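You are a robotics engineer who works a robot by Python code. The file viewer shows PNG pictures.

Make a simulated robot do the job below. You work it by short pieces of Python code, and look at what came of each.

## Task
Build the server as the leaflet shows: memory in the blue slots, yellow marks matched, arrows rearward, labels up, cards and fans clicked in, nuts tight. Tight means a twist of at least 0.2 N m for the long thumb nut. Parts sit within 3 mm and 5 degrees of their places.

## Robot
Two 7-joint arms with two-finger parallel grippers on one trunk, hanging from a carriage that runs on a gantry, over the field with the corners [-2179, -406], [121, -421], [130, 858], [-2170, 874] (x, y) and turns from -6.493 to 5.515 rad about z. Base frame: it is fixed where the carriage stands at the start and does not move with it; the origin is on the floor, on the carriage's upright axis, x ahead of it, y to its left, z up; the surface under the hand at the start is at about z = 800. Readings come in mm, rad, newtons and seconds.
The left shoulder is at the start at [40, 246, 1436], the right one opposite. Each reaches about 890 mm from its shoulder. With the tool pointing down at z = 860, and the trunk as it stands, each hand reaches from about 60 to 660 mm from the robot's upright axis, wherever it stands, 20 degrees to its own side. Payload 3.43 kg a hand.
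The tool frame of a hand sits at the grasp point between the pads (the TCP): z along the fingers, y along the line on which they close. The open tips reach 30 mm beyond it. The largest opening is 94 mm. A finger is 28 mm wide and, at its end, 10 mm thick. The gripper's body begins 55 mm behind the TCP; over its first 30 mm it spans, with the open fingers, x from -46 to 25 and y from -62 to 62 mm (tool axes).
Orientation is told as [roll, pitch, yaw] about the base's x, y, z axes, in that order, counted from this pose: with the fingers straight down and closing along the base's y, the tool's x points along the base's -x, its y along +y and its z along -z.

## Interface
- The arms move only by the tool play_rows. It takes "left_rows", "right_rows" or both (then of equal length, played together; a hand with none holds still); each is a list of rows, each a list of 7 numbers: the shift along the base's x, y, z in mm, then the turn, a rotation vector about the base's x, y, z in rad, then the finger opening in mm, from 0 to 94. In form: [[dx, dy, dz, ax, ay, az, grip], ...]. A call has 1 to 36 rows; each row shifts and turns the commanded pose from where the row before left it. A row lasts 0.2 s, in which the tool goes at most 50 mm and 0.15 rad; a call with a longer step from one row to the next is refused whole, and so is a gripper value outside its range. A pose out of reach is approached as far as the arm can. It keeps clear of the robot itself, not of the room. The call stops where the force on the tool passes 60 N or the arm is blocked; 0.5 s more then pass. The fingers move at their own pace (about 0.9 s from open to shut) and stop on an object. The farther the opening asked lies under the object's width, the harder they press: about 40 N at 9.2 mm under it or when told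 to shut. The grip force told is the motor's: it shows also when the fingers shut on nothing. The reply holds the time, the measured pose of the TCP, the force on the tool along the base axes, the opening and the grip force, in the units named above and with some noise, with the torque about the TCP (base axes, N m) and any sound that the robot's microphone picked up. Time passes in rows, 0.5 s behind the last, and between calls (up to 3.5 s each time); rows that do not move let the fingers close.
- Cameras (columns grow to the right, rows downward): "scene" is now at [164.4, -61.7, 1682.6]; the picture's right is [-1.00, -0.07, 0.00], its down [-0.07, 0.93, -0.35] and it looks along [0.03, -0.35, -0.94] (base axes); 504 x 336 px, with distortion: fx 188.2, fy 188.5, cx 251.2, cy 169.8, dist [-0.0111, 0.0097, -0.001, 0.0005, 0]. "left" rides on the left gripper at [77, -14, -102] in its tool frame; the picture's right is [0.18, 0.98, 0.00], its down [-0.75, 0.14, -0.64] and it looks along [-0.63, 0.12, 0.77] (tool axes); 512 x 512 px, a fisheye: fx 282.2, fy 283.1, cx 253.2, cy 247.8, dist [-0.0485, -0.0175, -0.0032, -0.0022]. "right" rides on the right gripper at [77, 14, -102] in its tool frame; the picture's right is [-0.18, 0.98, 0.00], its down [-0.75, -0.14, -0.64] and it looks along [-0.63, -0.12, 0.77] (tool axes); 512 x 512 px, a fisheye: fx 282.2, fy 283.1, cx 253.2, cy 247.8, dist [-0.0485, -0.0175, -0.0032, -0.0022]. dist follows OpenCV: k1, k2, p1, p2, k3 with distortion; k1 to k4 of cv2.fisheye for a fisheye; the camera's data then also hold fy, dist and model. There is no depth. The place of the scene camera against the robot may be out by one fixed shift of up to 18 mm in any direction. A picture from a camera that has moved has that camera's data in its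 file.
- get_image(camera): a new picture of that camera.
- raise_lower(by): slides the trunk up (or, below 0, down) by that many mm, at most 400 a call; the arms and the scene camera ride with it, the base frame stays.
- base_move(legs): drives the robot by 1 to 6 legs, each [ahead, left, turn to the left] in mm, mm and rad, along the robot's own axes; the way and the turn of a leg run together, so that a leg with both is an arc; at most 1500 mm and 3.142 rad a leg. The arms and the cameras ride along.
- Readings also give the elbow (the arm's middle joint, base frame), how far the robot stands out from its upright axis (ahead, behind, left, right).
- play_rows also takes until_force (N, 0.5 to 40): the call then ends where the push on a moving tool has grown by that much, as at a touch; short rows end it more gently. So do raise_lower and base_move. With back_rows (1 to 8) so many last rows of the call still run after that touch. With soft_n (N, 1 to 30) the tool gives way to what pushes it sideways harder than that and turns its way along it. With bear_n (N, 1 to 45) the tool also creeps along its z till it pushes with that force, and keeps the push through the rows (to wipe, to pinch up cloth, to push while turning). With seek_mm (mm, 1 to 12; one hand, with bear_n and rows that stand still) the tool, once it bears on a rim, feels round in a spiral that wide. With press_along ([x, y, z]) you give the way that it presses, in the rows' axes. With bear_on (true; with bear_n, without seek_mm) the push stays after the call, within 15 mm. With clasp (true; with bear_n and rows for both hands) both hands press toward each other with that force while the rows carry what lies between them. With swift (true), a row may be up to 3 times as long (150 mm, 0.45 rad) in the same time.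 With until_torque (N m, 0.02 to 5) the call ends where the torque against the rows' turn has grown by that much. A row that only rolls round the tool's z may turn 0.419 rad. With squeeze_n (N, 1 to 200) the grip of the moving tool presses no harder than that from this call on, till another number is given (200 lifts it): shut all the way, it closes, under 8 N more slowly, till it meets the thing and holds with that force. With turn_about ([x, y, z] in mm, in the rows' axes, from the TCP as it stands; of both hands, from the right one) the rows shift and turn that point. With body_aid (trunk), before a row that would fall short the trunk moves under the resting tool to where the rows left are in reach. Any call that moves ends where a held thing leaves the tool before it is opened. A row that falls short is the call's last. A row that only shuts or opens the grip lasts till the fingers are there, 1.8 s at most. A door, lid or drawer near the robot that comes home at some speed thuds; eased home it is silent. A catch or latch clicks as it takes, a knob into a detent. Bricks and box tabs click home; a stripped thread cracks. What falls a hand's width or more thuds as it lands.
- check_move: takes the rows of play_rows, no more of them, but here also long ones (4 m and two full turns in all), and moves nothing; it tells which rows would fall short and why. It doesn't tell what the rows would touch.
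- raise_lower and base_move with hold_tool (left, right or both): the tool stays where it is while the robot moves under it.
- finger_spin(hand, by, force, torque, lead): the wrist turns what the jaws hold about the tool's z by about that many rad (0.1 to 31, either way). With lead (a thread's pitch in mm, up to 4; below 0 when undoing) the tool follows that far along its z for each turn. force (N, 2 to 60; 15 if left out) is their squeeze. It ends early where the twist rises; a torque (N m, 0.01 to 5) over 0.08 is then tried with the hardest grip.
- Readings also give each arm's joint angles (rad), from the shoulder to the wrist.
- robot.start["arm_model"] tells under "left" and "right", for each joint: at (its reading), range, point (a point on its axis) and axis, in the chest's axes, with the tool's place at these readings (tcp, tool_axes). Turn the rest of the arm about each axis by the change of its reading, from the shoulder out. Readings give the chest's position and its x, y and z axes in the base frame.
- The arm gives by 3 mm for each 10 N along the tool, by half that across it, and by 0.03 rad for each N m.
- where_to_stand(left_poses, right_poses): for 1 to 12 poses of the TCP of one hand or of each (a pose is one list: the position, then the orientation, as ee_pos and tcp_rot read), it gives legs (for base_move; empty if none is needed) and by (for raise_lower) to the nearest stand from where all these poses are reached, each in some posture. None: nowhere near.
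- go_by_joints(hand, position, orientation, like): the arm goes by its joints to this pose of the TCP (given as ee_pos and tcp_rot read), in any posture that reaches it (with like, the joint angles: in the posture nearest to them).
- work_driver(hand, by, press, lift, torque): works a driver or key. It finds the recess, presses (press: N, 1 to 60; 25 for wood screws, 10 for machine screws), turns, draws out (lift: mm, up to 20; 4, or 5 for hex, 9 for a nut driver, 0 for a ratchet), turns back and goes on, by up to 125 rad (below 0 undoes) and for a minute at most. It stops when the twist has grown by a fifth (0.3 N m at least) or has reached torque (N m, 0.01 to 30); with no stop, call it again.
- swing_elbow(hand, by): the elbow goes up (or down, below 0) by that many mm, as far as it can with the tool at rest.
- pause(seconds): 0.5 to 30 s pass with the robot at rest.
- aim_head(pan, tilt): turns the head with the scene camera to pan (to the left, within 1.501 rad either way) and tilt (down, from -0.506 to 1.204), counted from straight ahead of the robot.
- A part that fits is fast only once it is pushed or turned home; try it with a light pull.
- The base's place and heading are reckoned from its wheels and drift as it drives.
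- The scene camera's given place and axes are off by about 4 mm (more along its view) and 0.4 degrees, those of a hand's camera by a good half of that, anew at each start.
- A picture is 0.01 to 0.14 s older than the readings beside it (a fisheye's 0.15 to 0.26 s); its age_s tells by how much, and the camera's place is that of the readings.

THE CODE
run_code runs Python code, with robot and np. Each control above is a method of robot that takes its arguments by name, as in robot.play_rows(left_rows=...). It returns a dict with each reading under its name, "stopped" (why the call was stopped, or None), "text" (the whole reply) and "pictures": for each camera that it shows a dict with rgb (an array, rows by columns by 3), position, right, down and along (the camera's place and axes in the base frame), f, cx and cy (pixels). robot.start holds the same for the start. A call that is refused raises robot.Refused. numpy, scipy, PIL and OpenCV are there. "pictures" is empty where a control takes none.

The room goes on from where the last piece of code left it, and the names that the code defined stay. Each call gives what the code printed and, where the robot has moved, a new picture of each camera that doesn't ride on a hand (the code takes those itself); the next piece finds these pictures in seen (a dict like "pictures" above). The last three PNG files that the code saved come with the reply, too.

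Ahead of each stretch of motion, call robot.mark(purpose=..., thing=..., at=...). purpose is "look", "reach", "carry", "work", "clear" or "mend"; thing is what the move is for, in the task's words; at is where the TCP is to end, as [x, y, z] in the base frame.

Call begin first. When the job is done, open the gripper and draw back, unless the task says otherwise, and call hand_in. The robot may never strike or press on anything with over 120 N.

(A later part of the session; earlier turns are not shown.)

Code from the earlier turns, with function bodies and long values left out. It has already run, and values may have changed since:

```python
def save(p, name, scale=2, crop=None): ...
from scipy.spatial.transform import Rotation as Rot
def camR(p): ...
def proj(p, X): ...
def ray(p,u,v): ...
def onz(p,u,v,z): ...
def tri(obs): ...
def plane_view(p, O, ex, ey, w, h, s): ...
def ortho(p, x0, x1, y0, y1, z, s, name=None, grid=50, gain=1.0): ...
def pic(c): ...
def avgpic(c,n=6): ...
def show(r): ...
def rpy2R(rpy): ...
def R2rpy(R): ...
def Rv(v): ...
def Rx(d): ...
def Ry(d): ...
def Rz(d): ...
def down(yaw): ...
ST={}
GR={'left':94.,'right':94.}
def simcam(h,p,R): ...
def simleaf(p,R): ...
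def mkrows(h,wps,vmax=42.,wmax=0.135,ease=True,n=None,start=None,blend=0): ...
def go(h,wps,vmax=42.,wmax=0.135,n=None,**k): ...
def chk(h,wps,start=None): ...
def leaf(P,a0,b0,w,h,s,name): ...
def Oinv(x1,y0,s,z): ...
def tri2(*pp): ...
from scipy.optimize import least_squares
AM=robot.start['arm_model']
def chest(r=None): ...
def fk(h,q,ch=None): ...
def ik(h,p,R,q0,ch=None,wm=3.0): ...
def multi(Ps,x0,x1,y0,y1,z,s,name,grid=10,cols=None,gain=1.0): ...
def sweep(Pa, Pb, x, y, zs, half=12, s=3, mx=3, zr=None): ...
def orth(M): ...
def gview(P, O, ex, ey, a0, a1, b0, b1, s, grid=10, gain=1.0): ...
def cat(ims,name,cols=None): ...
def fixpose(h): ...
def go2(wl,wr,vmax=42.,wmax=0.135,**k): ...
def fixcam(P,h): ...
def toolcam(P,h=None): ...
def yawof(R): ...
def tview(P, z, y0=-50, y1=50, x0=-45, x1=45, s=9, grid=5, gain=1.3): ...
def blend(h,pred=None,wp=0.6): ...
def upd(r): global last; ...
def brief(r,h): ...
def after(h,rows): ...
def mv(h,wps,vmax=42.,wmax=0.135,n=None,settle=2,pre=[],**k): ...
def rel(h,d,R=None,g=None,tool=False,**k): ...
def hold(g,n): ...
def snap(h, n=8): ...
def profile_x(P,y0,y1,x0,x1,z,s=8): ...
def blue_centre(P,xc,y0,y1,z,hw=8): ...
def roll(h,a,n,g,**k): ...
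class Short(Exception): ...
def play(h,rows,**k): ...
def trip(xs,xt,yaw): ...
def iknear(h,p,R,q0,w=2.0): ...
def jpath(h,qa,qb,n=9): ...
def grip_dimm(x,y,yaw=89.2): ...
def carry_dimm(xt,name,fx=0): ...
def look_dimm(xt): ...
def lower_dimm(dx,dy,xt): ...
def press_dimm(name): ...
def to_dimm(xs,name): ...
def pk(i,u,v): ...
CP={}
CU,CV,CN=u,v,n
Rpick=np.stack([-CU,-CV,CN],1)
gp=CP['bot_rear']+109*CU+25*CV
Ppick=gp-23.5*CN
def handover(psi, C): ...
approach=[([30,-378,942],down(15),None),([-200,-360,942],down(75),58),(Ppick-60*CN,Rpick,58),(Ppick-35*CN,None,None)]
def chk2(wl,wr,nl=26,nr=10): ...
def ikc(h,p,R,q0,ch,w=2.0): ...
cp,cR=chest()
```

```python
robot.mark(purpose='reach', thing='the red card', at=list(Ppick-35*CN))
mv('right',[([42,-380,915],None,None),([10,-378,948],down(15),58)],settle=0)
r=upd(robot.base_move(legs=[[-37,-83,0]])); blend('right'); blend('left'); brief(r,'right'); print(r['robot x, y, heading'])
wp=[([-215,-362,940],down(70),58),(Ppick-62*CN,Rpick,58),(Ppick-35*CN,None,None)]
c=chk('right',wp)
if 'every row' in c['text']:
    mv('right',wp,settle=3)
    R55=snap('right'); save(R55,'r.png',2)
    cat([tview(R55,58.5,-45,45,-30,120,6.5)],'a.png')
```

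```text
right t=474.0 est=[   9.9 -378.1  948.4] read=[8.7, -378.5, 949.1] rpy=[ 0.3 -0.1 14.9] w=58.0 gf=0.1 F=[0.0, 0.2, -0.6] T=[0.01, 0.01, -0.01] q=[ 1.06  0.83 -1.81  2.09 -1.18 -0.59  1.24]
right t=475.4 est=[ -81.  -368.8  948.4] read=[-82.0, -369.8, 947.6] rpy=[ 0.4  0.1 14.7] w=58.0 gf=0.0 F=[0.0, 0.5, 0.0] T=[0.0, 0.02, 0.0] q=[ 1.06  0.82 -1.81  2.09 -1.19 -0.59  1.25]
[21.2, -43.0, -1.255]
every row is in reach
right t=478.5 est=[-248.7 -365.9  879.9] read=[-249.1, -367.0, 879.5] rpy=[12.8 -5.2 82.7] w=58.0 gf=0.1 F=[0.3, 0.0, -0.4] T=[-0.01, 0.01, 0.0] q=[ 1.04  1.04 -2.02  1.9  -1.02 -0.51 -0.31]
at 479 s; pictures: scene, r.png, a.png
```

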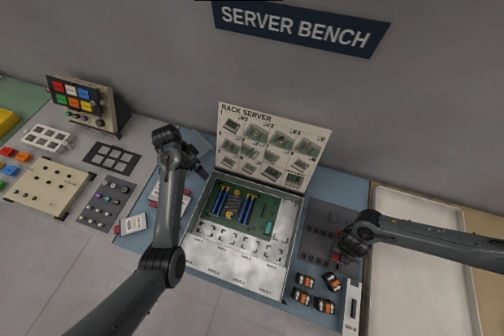

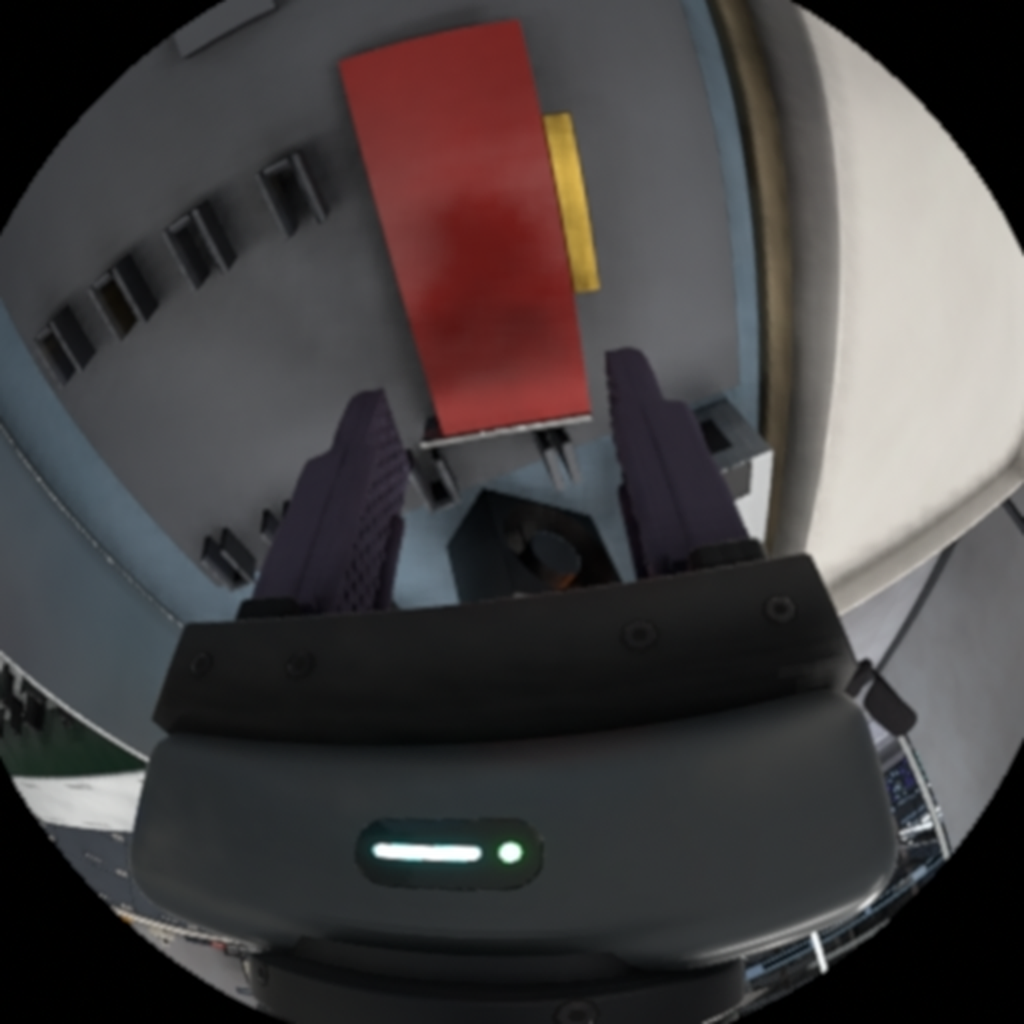

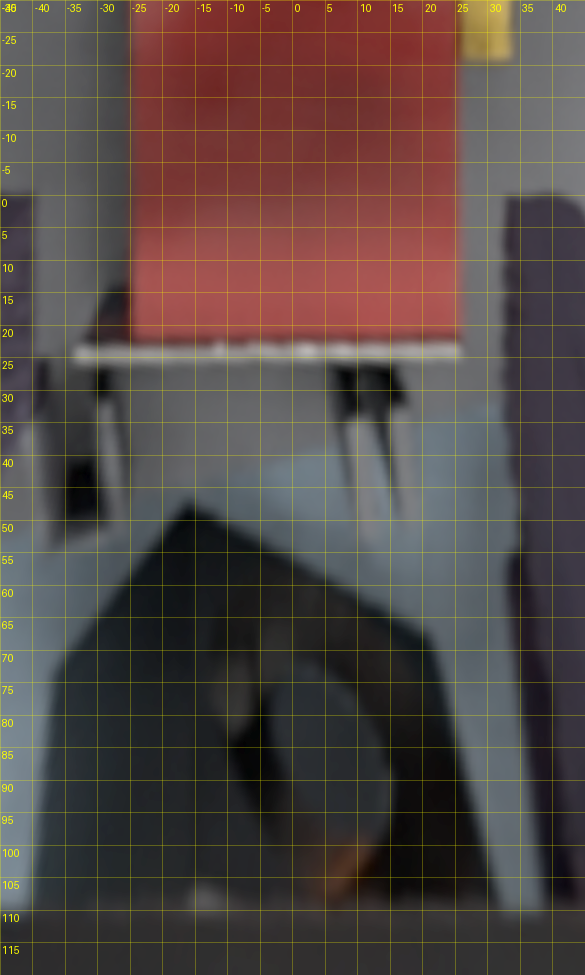

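```python
R_=ST['right']['R']
rows=[[*(R_@np.array([0.3,0.3,5])),0,0,0,58]]*2+[[*(R_@np.array([0,0,5])),0,0,0,58]]*3+[[*(R_@np.array([0,0,2.5])),0,0,0,58]]*4+hold(58,2)
r=play('right',rows,until_force=3)
R56=snap('right'); save(R56,'r.png',2)
cat([tview(R56,23,-45,45,-115,30,6.5)],'a.png')
```

```text
right t=480.9 est=[-256.5 -362.2  846. ] read=[-255.4, -363.4, 845.8] rpy=[12.8 -5.1 82.7] w=58.0 gf=0.0 F=[0.3, -0.6, -0.1] T=[-0.04, 0.01, -0.05] q=[ 0.97  1.   -2.03  1.8  -0.92 -0.51 -0.38]
at 481 s; pictures: scene, r.png, a.png
```

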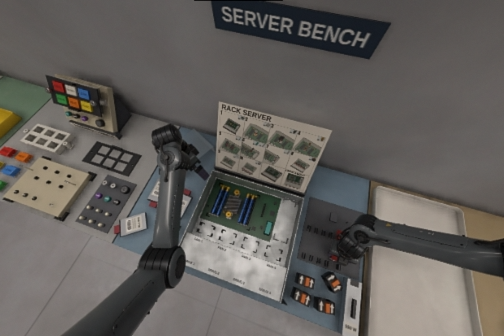

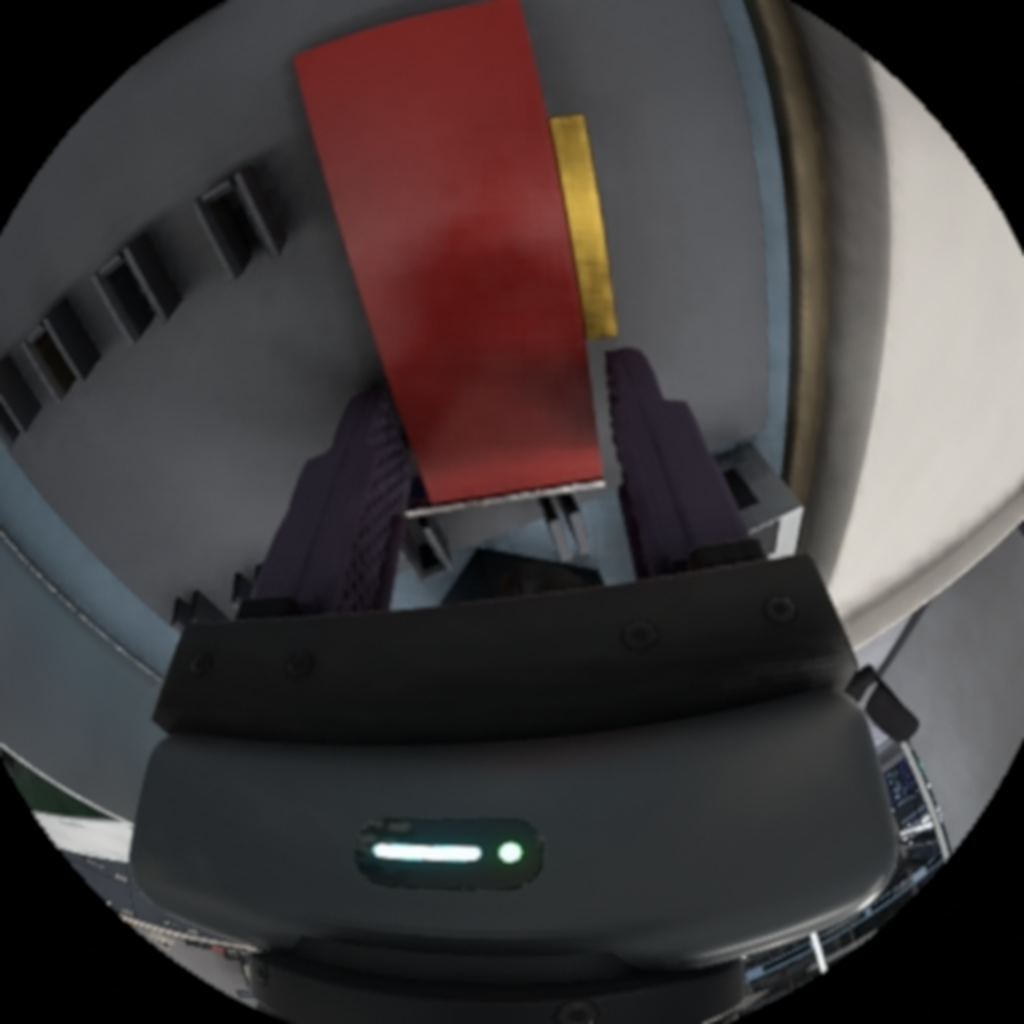

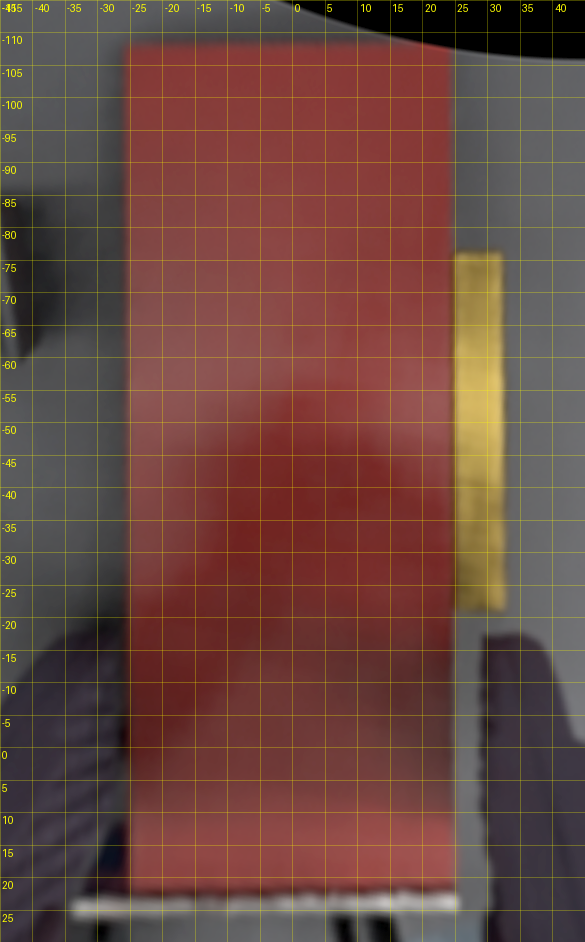

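```python
r=play('right',hold(52,1)+hold(42,4))
if not 45<ST['right']['w']<52: raise Short('no card')
robot.mark(purpose='carry', thing='the red card', at=list(ST['right']['p']+[0,0,25]))
r=rel('right',[2,-4,25],vmax=8,settle=1)
R57=snap('right'); save(R57,'r.png',2)
cat([tview(R57,23,-45,45,-115,30,6.5)],'a.png')
```

```text
right t=482.5 est=[-256.4 -362.   846. ] read=[-255.5, -363.2, 845.7] rpy=[12.8 -5.1 82.7] w=49.2 gf=29.5 F=[0.8, -0.6, -0.6] T=[0.01, 0.0, -0.01] q=[ 0.97  1.   -2.03  1.8  -0.92 -0.51 -0.38]
right t=483.8 est=[-254.3 -365.9  871. ] read=[-253.7, -366.9, 870.3] rpy=[12.8 -5.1 82.7] w=49.1 gf=29.3 F=[0.0, -0.5, -0.3] T=[-0.02, 0.02, -0.01] q=[ 1.01  1.04 -2.01  1.87 -0.99 -0.52 -0.35]
at 484 s; pictures: scene, r.png, a.png
```

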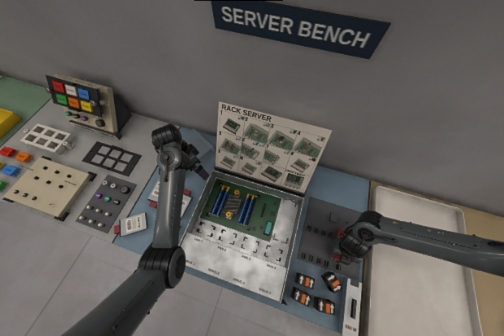

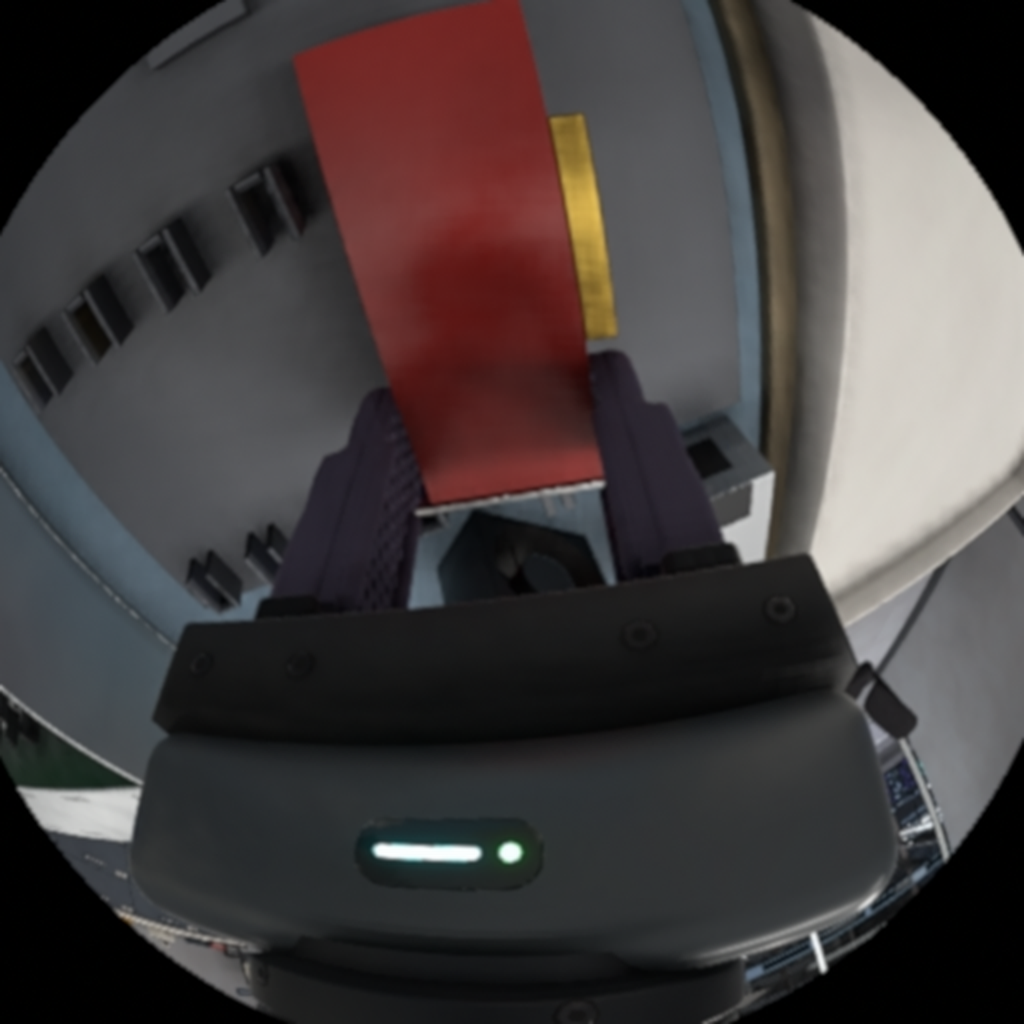

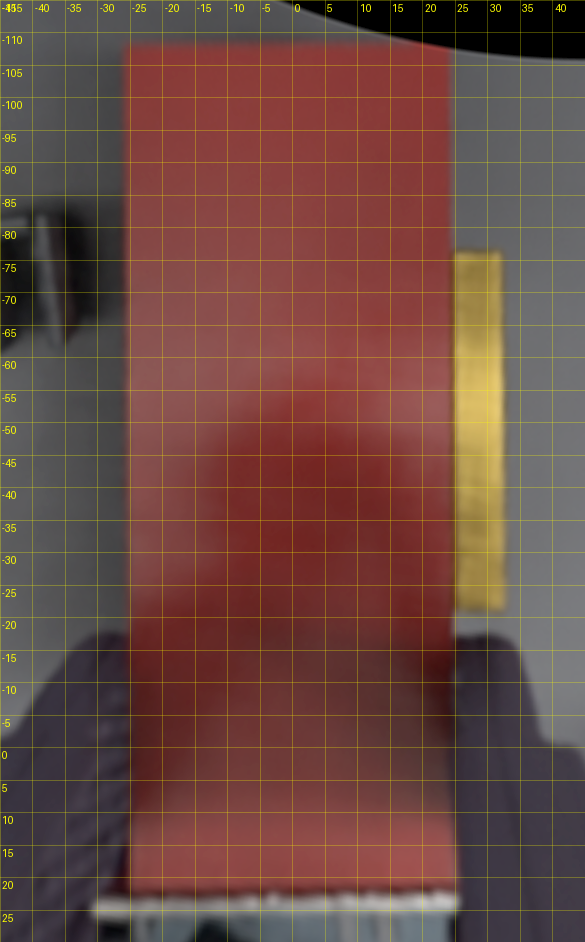

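```python
PSI=-70; CH=[45,-450,995]
(pr,Rr),(pl,Rl)=handover(PSI,CH); print(pr,pl)
p0,R0_=ST['right']['p'].copy(),ST['right']['R'].copy()
Rm=lambda f: Rv(f*Rot.from_matrix(Rr@R0_.T).as_rotvec())@R0_
wr=[(p0+[15,-10,75],Rm(0.08),None),([-150,-410,1000],Rm(0.35),None),(pr,Rr,None)]
chk('right',wr)
qL,e=iknear('left',pl+[0,0,55],Rl,[1.39,0.08,-1.79,1.5,-1.2,-0.16,1.4]); print(qL,e); jpath('left',ST['left']['q'],qL)
```

```text
[  83.007 -411.158  995.   ] [  45. -450. 1035.]
every row is in reach
[ 1.983 -0.336 -2.299  1.589 -0.695  0.374 -1.156] 0.06653705672555545
[ 390. -490. 1010.] z [-0.21 -0.   -0.98] cam [ 432. -416. 1106.] elbow [ 294. -163. 1138.]
[ 320. -632. 1144.] z [ 0.05 -0.42 -0.91] cam [ 364. -534. 1214.] elbow [ 292. -220. 1176.]
[ 191. -709. 1300.] z [ 0.05 -0.8  -0.6 ] cam [ 257. -606. 1340.] elbow [ 288. -267. 1223.]
[  21. -698. 1420.] z [-0.21 -0.95 -0.23] cam [ 117. -617. 1445.] elbow [ 281. -302. 1274.]
[-143. -617. 1451.] z [-0.57 -0.82 -0.06] cam [ -28. -575. 1490.] elbow [ 272. -326. 1328.]
[-244. -515. 1382.] z [-0.83 -0.53 -0.19] cam [-141. -510. 1458.] elbow [ 263. -340. 1383.]
[-241. -444. 1251.] z [-0.8  -0.25 -0.54] cam [-184. -462. 1364.] elbow [ 254. -344. 1438.]
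[-133. -428. 1132.] z [-0.48 -0.09 -0.87] cam [-141. -456. 1257.] elbow [ 245. -339. 1492.]
[  45. -450. 1090.] z [ 0. -0. -1.] cam [ -22. -488. 1193.] elbow [ 235. -325. 1544.]
at 484 s; pictures: scene
```

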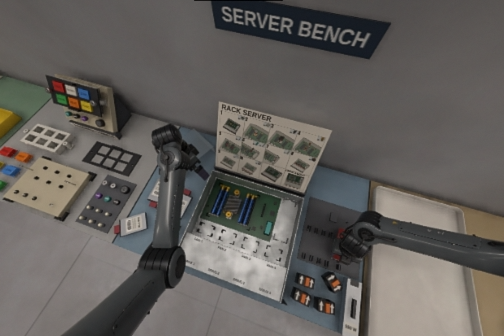

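```python
def plan(psi,C):
    (pr,Rr),(pl,_)=handover(psi,C); Rl=down(psi-90)
    Rm=lambda f: Rv(f*Rot.from_matrix(Rr@R0_.T).as_rotvec())@R0_
    wr=[(p0+[15,-10,75],Rm(0.08),None),([-150,-410,1000],Rm(0.35),None),(pr,Rr,None)]
    wl=[([260,-480,1060],down(-160),24),(pl+[0,0,45],Rl,None),(pl,None,None)]
    return wr,wl,(pr,Rr),(pl,Rl)
for psi,C in ((-80,[45,-460,985]),(-90,[45,-470,985]),(-70,[45,-460,985]),(-80,[90,-470,985])):
    wr,wl,(pr,Rr),(pl,Rl)=plan(psi,C); print(psi,C); chk2(wl,wr,nl=18,nr=18)
    q,e=iknear('left',pl,Rl,[0.3,-0.2,-0.6,1.5,0.2,-1.8,-1.2]); print('  ',np.round(q,2),round(e,2))
```

```text
-80 [45, -460, 985]
   left hand would fall short: row 31, 32, 33, 34 (row 31: the arm would meet the robot's body; short by 13.0 mm and 0.017 rad; another posture of the arm reaches the last pose; with body_aid the robot looks for a place from which the rows are in reach)
   [ 0.31 -0.24 -0.81  1.49  0.21 -1.88 -1.08] 0.01
-90 [45, -470, 985]
   left hand would fall short: row 32, 33, 34 (row 32: the arm would meet the robot's body; short by 19.0 mm and 0.035 rad; another posture of the arm reaches the last pose; with body_aid the robot looks for a place from which the rows are in reach)
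   [ 0.32 -0.26 -0.77  1.45  0.14 -1.87 -1.21] 0.0
-70 [45, -460, 985]
   left hand would fall short: row 31, 32, 33, 34 (row 31: the arm would meet the robot's body; short by 12.0 mm and 0.0 rad; another posture of the arm reaches the last pose; with body_aid the robot looks for a place from which the rows are in reach)
   [ 0.32 -0.23 -0.83  1.49  0.28 -1.88 -0.95] 0.01
-80 [90, -470, 985]
   left hand would fall short: row 32, 34 (row 32: the arm would meet the robot's body; short by 9.0 mm and 0.017 rad; another posture of the arm reaches the last pose; with body_aid the robot looks for a place from which the rows are in reach)
   [ 0.31 -0.2  -0.72  1.53  0.19 -1.89 -1.15] 0.0
at 484 s; pictures: scene
```

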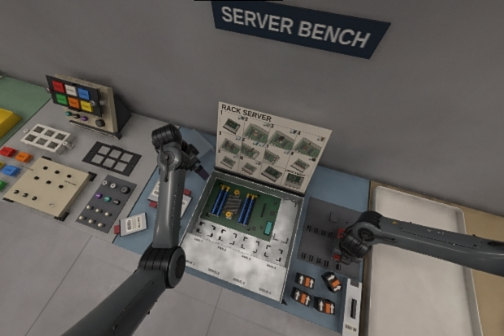

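```python
def plan(psi,C):
    (pr,Rr),(pl,_)=handover(psi,C); Rl=down(psi-90)
    Rm=lambda f: Rv(f*Rot.from_matrix(Rr@R0_.T).as_rotvec())@R0_
    wr=[(p0+[15,-10,75],Rm(0.08),None),([-150,-410,995],Rm(0.3),None),(pr+[-90,-5,20],Rm(0.8),None),(pr,Rr,None)]
    wl=[([260,-490,1045],down(-160),24),(pl+[0,0,38],Rl,None),(pl,None,None)]
    return wr,wl,(pr,Rr),(pl,Rl)
for psi,C in ((-80,[100,-470,970]),(-85,[120,-475,970])):
    wr,wl,(pr,Rr),(pl,Rl)=plan(psi,C); print(psi,C); chk2(wl,wr,nl=18,nr=18)
    n_=Rr[:,2]
    b=mkrows('right',wr,n=8)+hold(42,8)+mkrows('right',[(pr-60*n_,None,70),([-150,-330,1010],down(90),None)],n=8,start=(pr,Rr))+hold(70,12)
    a=hold(94,8)+mkrows('left',wl,n=8)+hold(0,8)+mkrows('left',[([87,-453,975],down(-260),0),([87,-453,950],down(-270.7),0),([87,-453,880],None,0)],n=12,start=(pl,Rl))
    print('   ',robot.check_move(left_rows=a,right_rows=b)['text'][:400])
```

```text
-80 [100, -470, 970]
   every row is in reach
    left hand would fall short: row 33, 34, 35, 36 (row 33: the arm would meet the robot's body; short by 4.0 mm and 0.14 rad; another posture of the arm reaches the last pose; with body_aid the robot looks for a place from which the rows are in reach)
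-85 [120, -475, 970]
   every row is in reach
    left hand would fall short: row 33, 34, 35, 36 (row 33: the arm would meet the robot's body; short by 4.0 mm and 0.105 rad; another posture of the arm reaches the last pose; with body_aid the robot looks for a place from which the rows are in reach)
right hand would fall short: row 17 (row 17: the arm would meet the robot's body; short by 55.0 mm and 0.0 rad; another posture of the arm reaches the
at 484 s; pictures: scene
```

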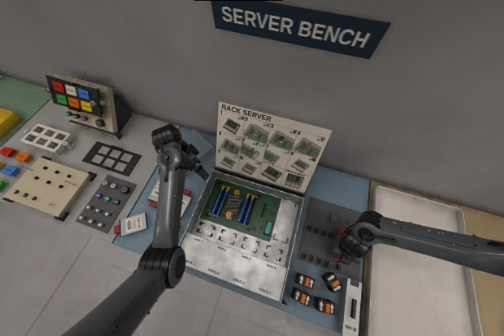

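```python
def plan(psi,C):
    (pr,Rr),(pl,Rl)=handover(psi,C)
    Rm=lambda f: Rv(f*Rot.from_matrix(Rr@R0_.T).as_rotvec())@R0_
    wr=[(p0+[15,-10,75],Rm(0.08),None),([-150,-410,995],Rm(0.3),None),(pr+[-90,-5,20],Rm(0.8),None),(pr,Rr,None)]
    wl=[([330,-490,975],Rx(-5)@down(-85),24),([280,-485,1020],down(-35),24),([230,-480,1050],down(-10),24),(pl+[0,0,38],Rl,None),(pl,None,None)]
    return wr,wl,(pr,Rr),(pl,Rl)
for psi,C in ((-80,[100,-470,970]),(-85,[90,-470,970])):
    wr,wl,(pr,Rr),(pl,Rl)=plan(psi,C); print(psi,C); chk2(wl,wr,nl=22,nr=14)
    n_=Rr[:,2]
    b=mkrows('right',wr,n=6)+hold(42,14)+mkrows('right',[(pr-60*n_,None,70),([-120,-400,985],Rx(0)@Ry(-40)@down(90),None)],n=8,start=(pr,Rr))+hold(70,8)
    a=hold(94,6)+mkrows('left',wl,n=14)+hold(0,8)+mkrows('left',[([87,-453,975],down(-70),0),([87,-453,950],down(-90.7),0),([87,-453,880],None,0)],n=8,start=(pl,Rl))
    print('   ',robot.check_move(left_rows=a,right_rows=b)['text'][:500])
```

```text
-80 [100, -470, 970]
   every row is in reach
    left hand would fall short: row 34, 35, 36 (row 34: the arm would meet the robot's body; short by 10.0 mm and 0.192 rad; another posture of the arm reaches the last pose; with body_aid the robot looks for a place from which the rows are in reach)
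-85 [90, -470, 970]
   every row is in reach
    left hand would fall short: row 34, 35, 36 (row 34: the arm would meet the robot's body; short by 15.0 mm and 0.279 rad; another posture of the arm reaches the last pose; with body_aid the robot looks for a place from which the rows are in reach)
at 484 s; pictures: scene
```

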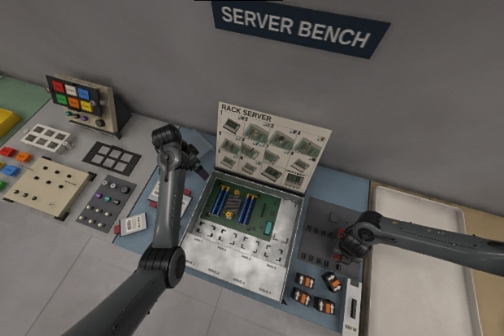

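```python
wr,wl,(pr,Rr),(pl,Rl)=plan(-80,[100,-470,970])
far=[(p0+[-40,0,100],None,None)]
for lab,tail in (('a',[([87,-453,975],down(-70),0),([87,-453,950],down(-90.7),0),([87,-453,880],None,0)]),('b',[([90,-460,975],down(0),0),([87,-453,950],down(-60),0),([87,-453,915],down(-90.7),0),([87,-453,880],None,0)])):
    b=mkrows('right',far,n=3)+hold(42,33)
    a=mkrows('left',wl,n=16)+mkrows('left',tail,n=20,start=(pl,Rl))
    print(lab,robot.check_move(left_rows=a,right_rows=b)['text'][:500])
a=mkrows('left',[([330,-490,975],Rx(-5)@down(-88),24),([87,-453,950],down(-90.7),0),([87,-453,880],None,0)],n=20)
print('direct',robot.check_move(left_rows=a,right_rows=mkrows('right',far,n=3)+hold(42,17))['text'][:500])
```

```text
a left hand would fall short: row 31, 32, 33, 34, 35, 36 (row 31: the arm would meet the robot's body; short by 7.0 mm and 0.105 rad; another posture of the arm reaches the last pose; with body_aid the robot looks for a place from which the rows are in reach)
b left hand would fall short: row 19, 21, 22, 23, 24, 25, 26, 27, 28, 29, 30, 31, 32, 33, 34, 35, 36 (row 19: the arm would meet the robot's body; short by 3.0 mm and 0.052 rad; another posture of the arm reaches the last pose; with body_aid the robot looks for a place from which the rows are in reach)
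direct left hand would fall short: row 16, 17, 18, 19, 20 (row 16: the arm would meet the robot's body; short by 5.0 mm and 0.0 rad; another posture of the arm reaches the last pose; with body_aid the robot looks for a place from which the rows are in reach)
at 484 s; pictures: scene
```

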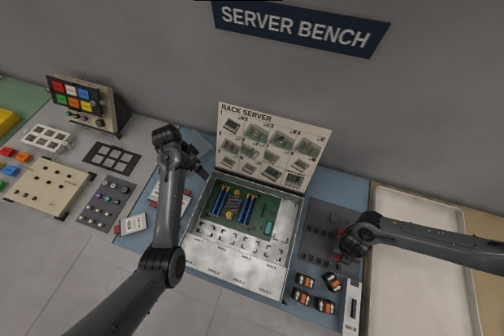

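```python
robot.mark(purpose='carry', thing='the red card', at=list(p0+[25,-20,90]))
Rm=lambda f: Rv(f*Rot.from_matrix(Rr@R0_.T).as_rotvec())@R0_
mv('right',[(p0+[25,-20,90],Rm(0.1),None)],vmax=30,settle=0)
r=upd(robot.base_move(legs=[[-49,-34,-0.316]],hold_tool='right')); blend('right'); blend('left'); brief(r,'right'); brief(r,'left'); print(r['robot x, y, heading'])
p0,R0_=ST['right']['p'].copy(),ST['right']['R'].copy()
def plan(psi,C):
    (pr,Rr),(pl,Rl)=handover(psi,C)
    Rm=lambda f: Rv(f*Rot.from_matrix(Rr@R0_.T).as_rotvec())@R0_
    wr=[([-160,-410,995],Rm(0.3),None),(pr+[-70,-5,20],Rm(0.8),None),(pr,Rr,None)]
    wl=[([190,-510,975],Rx(-5)@down(-100),24),([170,-500,1010],down(-50),24),([130,-495,1050],down(-15),24),(pl+[0,0,38],Rl,None),(pl,None,None)]
    return wr,wl,(pr,Rr),(pl,Rl)
for psi,C in ((-85,[0,-480,970]),(-70,[0,-470,970])):
    wr,wl,(pr,Rr),(pl,Rl)=plan(psi,C); print(psi,C); chk2(wl,wr,nl=22,nr=14)
    n_=Rr[:,2]
    b=mkrows('right',wr,n=6)+hold(42,12)+mkrows('right',[(pr-60*n_,None,70),([-120,-400,985],Rx(0)@Ry(-40)@down(90),None)],n=6,start=(pr,Rr))+hold(70,12)
    a=hold(94,6)+mkrows('left',wl,n=12)+hold(0,6)+mkrows('left',[([80,-455,975],down(-70),0),([87,-453,950],down(-90.7),0),([87,-453,880],None,0)],n=12,start=(pl,Rl))
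    print('   ',robot.check_move(left_rows=a,right_rows=b)['text'][:500])
```

```text
right t=485.3 est=[-229.6 -385.8  961.4] read=[-229.7, -387.5, 961.3] rpy=[ 3.9  1.2 77.5] w=49.1 gf=29.6 F=[0.1, -0.2, -1.8] T=[0.03, -0.01, 0.02] q=[ 1.16  1.25 -1.94  2.18 -1.03 -0.56 -0.22]
right t=488.5 est=[-229.5 -384.4  961.7] read=[-229.1, -385.8, 961.1] rpy=[ 4.3  1.1 77.4] w=49.1 gf=29.1 F=[-0.5, 0.6, -1.1] T=[0.03, 0.0, -0.01] q=[ 1.25  0.69 -1.85  1.81 -1.23 -0.39 -0.25]
left t=488.5 est=[ 191.1 -538.2 1010.5] read=[191.3, -538.6, 1009.8] rpy=[ -10.8   -5.1 -133.1] w=93.9 gf=0.1 F=[0.2, 0.0, 0.5] T=[-0.01, 0.02, -0.02] q=[ 0.39 -0.08  0.02  1.44  0.35 -1.91 -1.08]
[-13.9, 4.1, -1.575]
-85 [0, -480, 970]
   left hand would fall short: row 22 (row 22: the arm would meet the robot's body; short by 3.0 mm and 0.07 rad; another posture of the arm reaches the last pose; with body_aid the robot looks for a place from which the rows are in reach)
    left hand would fall short: row 11 (row 11: the arm would meet the robot's body; short by 10.0 mm and 0.209 rad; another posture of the arm reaches the last pose; with body_aid the robot looks for a place from which the rows are in reach)
-70 [0, -470, 970]
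   left hand would fall short: row 22 (row 22: the arm would meet the robot's body; short by 6.0 mm and 0.14 rad; another posture of the arm reaches the last pose; with body_aid the robot looks for a place from which the rows are in reach)
    every row is in reach
at 489 s; pictures: scene
```

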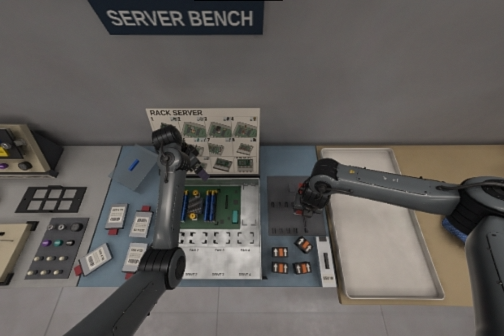

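```python
def go2(wl,wr,n=None,settle=2,**k):
    n=n or max(len(mkrows('left',wl)),len(mkrows('right',wr)))
    a=mkrows('left',wl,n=n); b=mkrows('right',wr,n=n)
    a+=hold(a[-1][6],settle); b+=hold(b[-1][6],settle)
    c=robot.check_move(left_rows=a,right_rows=b)
    if 'every row' not in c['text']: print(c['text']); raise Short('plan')
    pl_,pr_=after('left',a),after('right',b)
    r=upd(robot.play_rows(left_rows=a,right_rows=b,**k)); GR['left']=a[-1][6]; GR['right']=b[-1][6]
    blend('left',pl_); blend('right',pr_); brief(r,'left'); brief(r,'right')
    if r['stopped'] or 'out of reach' in r['text']: raise Short('stopped')
    return r
wr,wl,(pr,Rr),(pl,Rl)=plan(-78,[0,-475,970])
wl=[([190,-515,972],Rx(-12)@down(-105),24),([180,-510,972],Rx(-12)@down(-60),24),([160,-495,1030],Rx(-4)@down(-20),24),([120,-485,1055],down(5),24)]
robot.mark(purpose='carry', thing='the red card', at=list(pr))
r=go2(wl,wr)
R58=snap('right'); L27=snap('left'); save(R58,'r.png',2); save(L27,'l.png',2)
cat([tview(R58,23,-45,45,-115,30,6.5)],'a.png')
```

```text
left t=493.0 est=[ 120.1 -485.2 1054.7] read=[119.7, -485.0, 1054.3] rpy=[-0. -0.  5.] w=24.0 gf=0.1 F=[0.2, 0.4, 1.0] T=[0.0, -0.02, 0.04] q=[ 0.27 -0.   -0.31  1.74  0.18 -2.01  1.8 ]
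right t=493.0 est=[  43.6 -442.6  969.4] read=[44.1, -445.2, 968.1] rpy=[-90.    0.1  12. ] w=49.1 gf=28.9 F=[-0.3, 0.3, -1.1] T=[0.05, -0.03, -0.02] q=[ 0.4   0.05 -1.77  1.09  1.34 -0.31 -0.93]
at 493 s; pictures: scene, r.png, l.png, a.png
```

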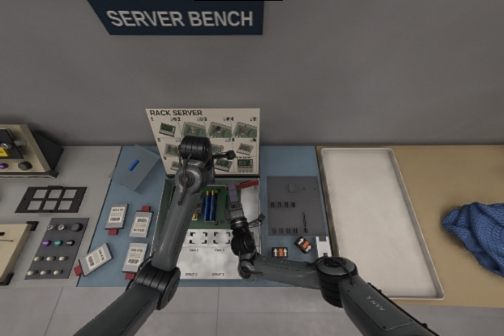

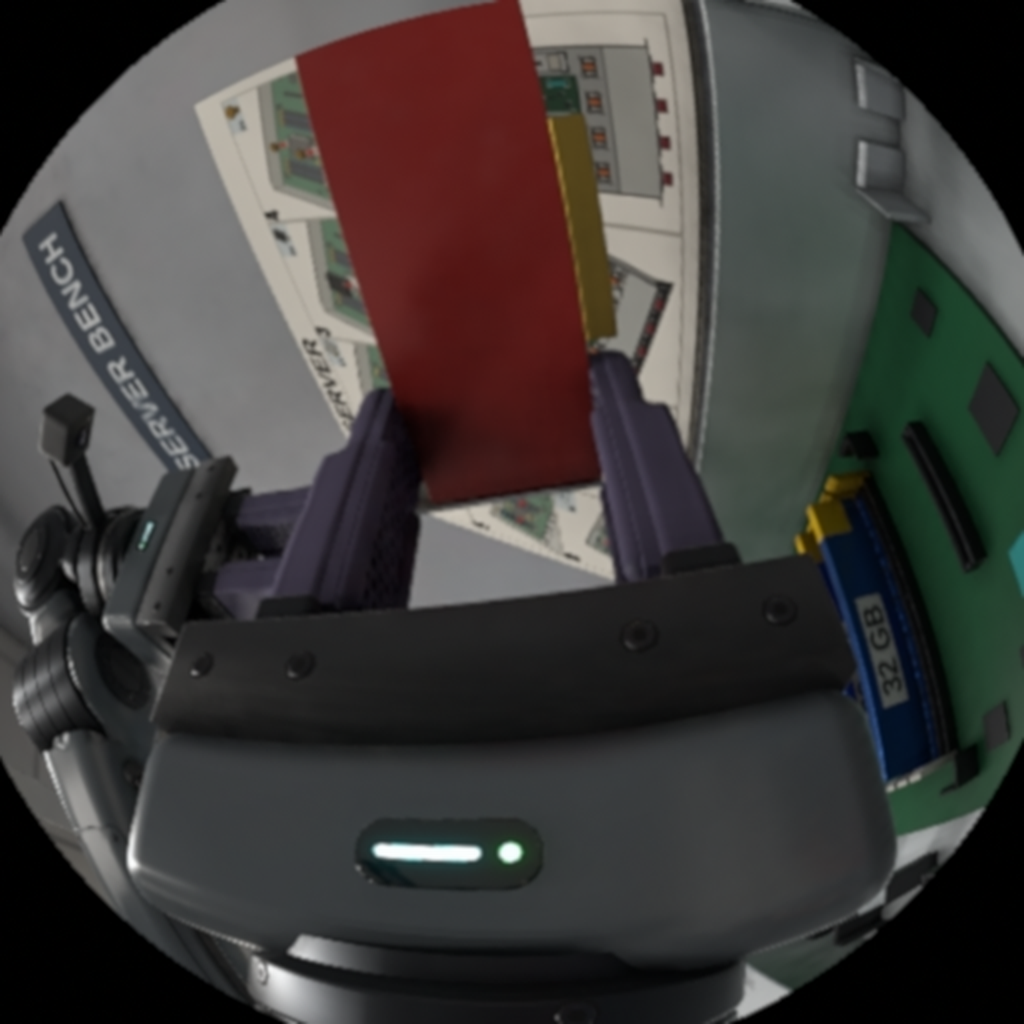

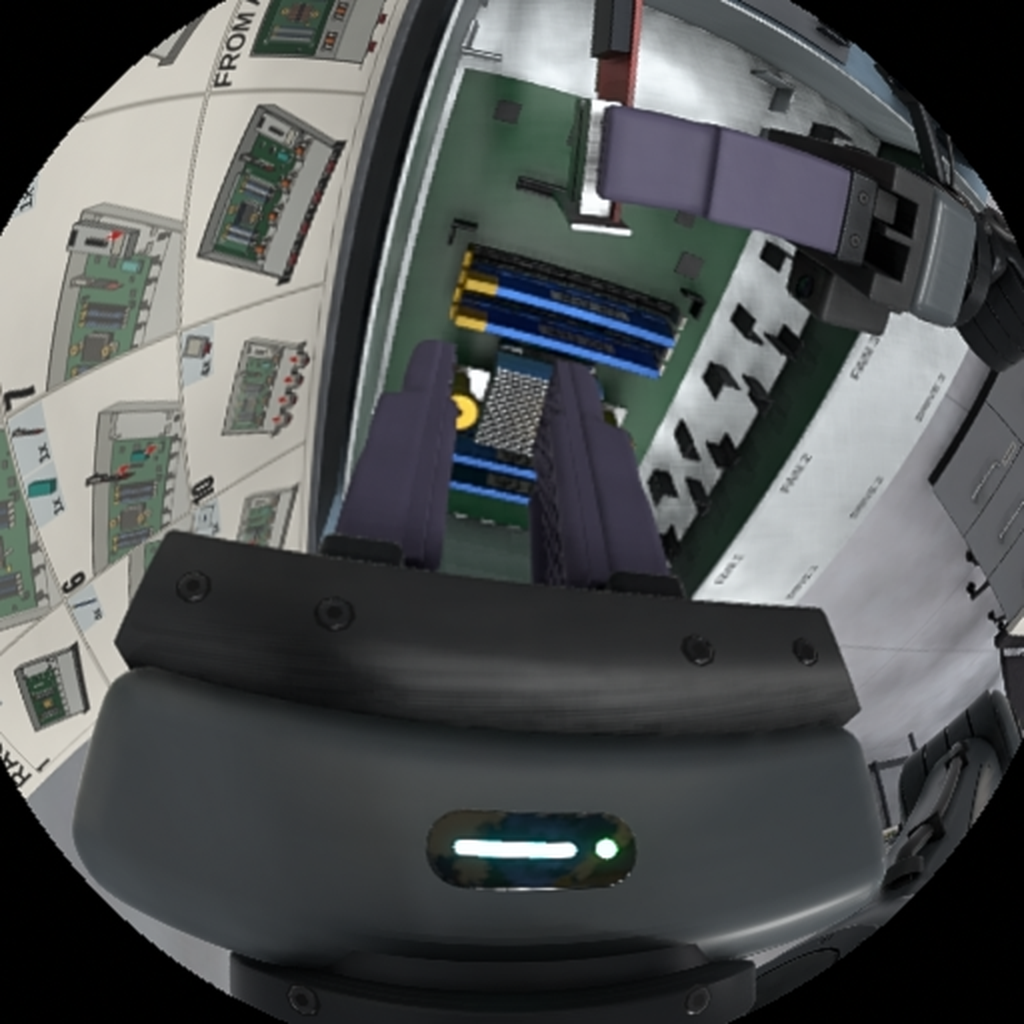

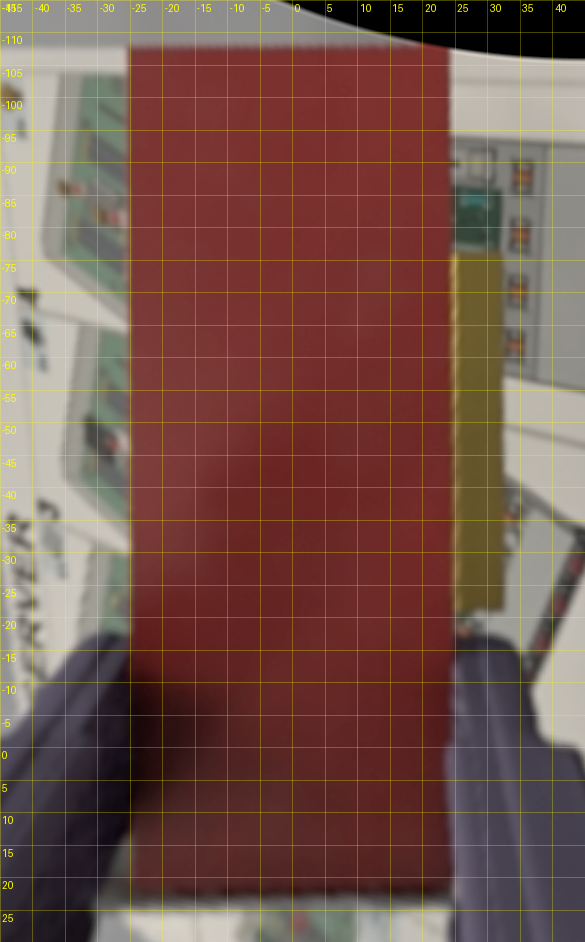

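```python
Rr_,pr_=ST['right']['R'],ST['right']['p']
def cardframe():
    R_,p_=ST['right']['R'],ST['right']['p']
    return p_+R_@np.array([108.5,24.5,23.0]), -R_[:,0], -R_[:,1], R_[:,2]   # origin (free end, lower edge, plain face), u, v, n
CO,u_,v_,n_=cardframe(); top=CO+60*u_+50*v_+1*n_
tp=top+52*v_; Rl=down(-78+90); print(top,tp)
robot.mark(purpose='reach', thing='the red card', at=list(tp))
c=chk('left',[(tp+[40,8,2],None,None),(tp,Rl,None)])
mv('left',[(tp+[40,8,2],None,None),(tp,Rl,None)],vmax=30)
L28=snap('left'); save(L28,'l.png',2)
cat([gview(L28,CO+50*v_,n_,u_,-25,35,-10,140,6,5,1.5),gview(L28,CO+1.6*n_,u_,-v_,-10,140,-60,15,6,5,1.8)],'a.png')
```

```text
[   1.195 -476.189  995.001] [   1.283 -476.151 1047.   ]
every row is in reach
left t=494.8 est=[   1.7 -475.8 1046.9] read=[1.6, -474.9, 1046.9] rpy=[-0.  -0.1 12. ] w=24.0 gf=0.2 F=[0.2, -0.1, -0.2] T=[-0.01, 0.01, 0.01] q=[ 0.35 -0.1  -0.57  1.6   0.28 -1.96  2.1 ]
at 495 s; pictures: scene, l.png, a.png
```

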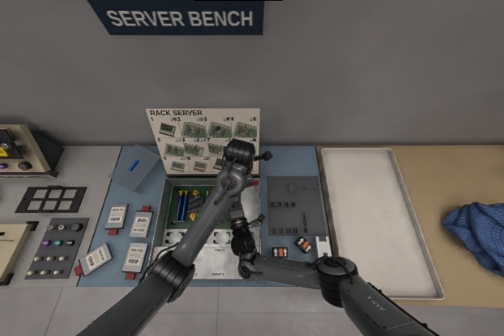

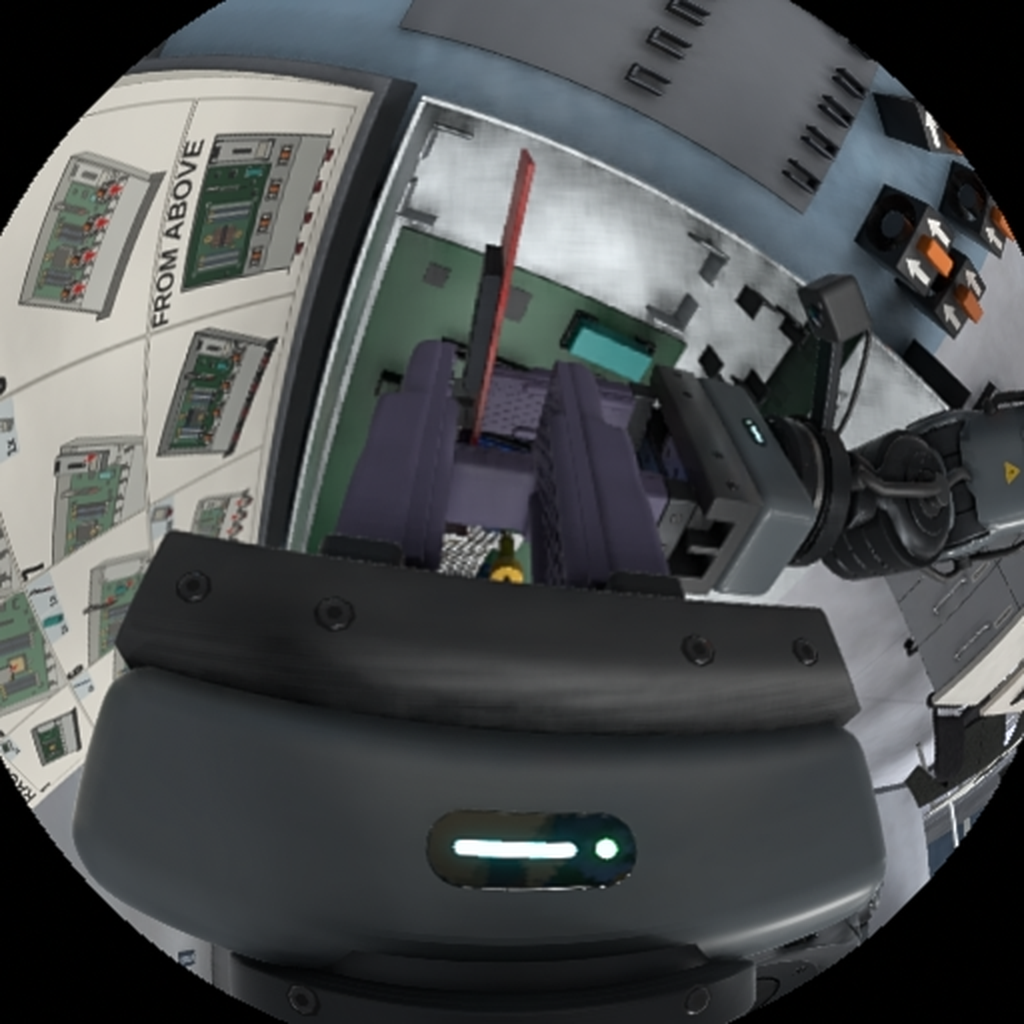

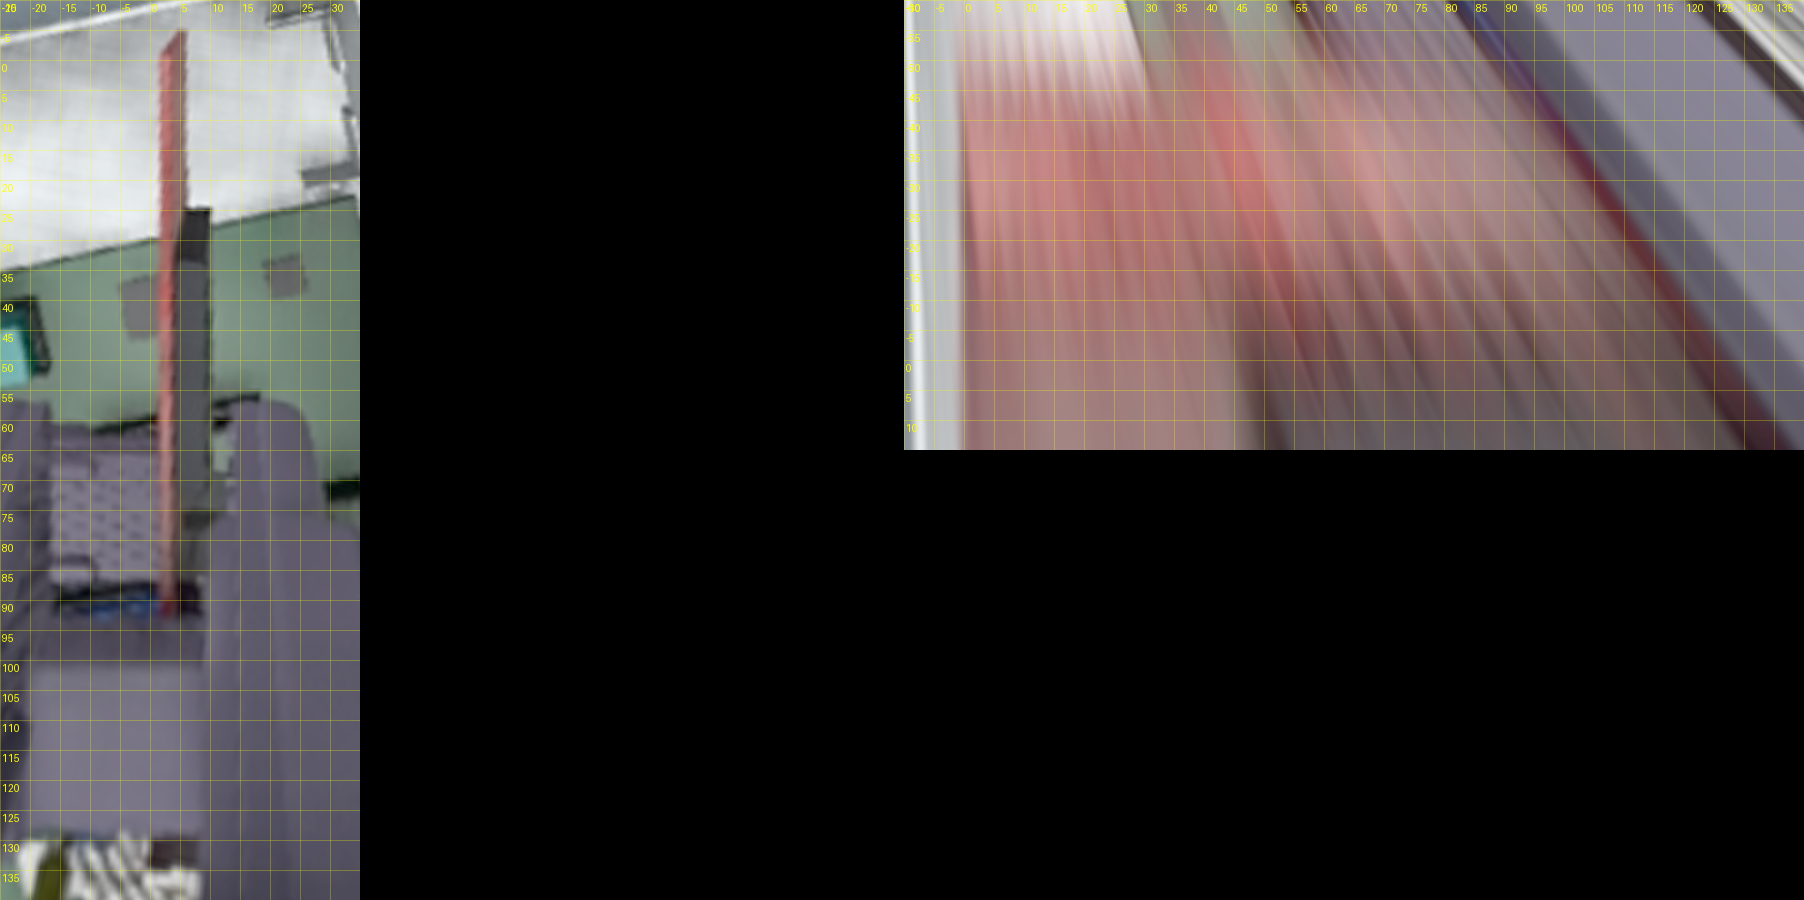

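```python
p1=ST['left']['p']+4.7*n_-1.5*u_
mv('left',[(p1-[0,0,12],None,None),(p1-[0,0,44],None,None)],vmax=10,until_force=4)
L29=snap('left'); R59=snap('right'); save(L29,'l.png',2); save(R59,'r.png',2)
cat([tview(L29,8,-25,25,-70,30,9,5,1.6),tview(L29,15,-25,25,-70,30,9,5,1.6)],'a.png')
```

```text
left t=497.2 est=[   0.6 -481.6 1002.8] read=[-1.1, -482.6, 1003.0] rpy=[-0.  -0.1 12. ] w=24.0 gf=0.1 F=[0.1, 0.1, 0.2] T=[0.01, 0.0, -0.02] q=[ 0.33 -0.12 -0.55  1.48  0.29 -1.84  2.07]
at 497 s; pictures: scene, l.png, r.png, a.png
```

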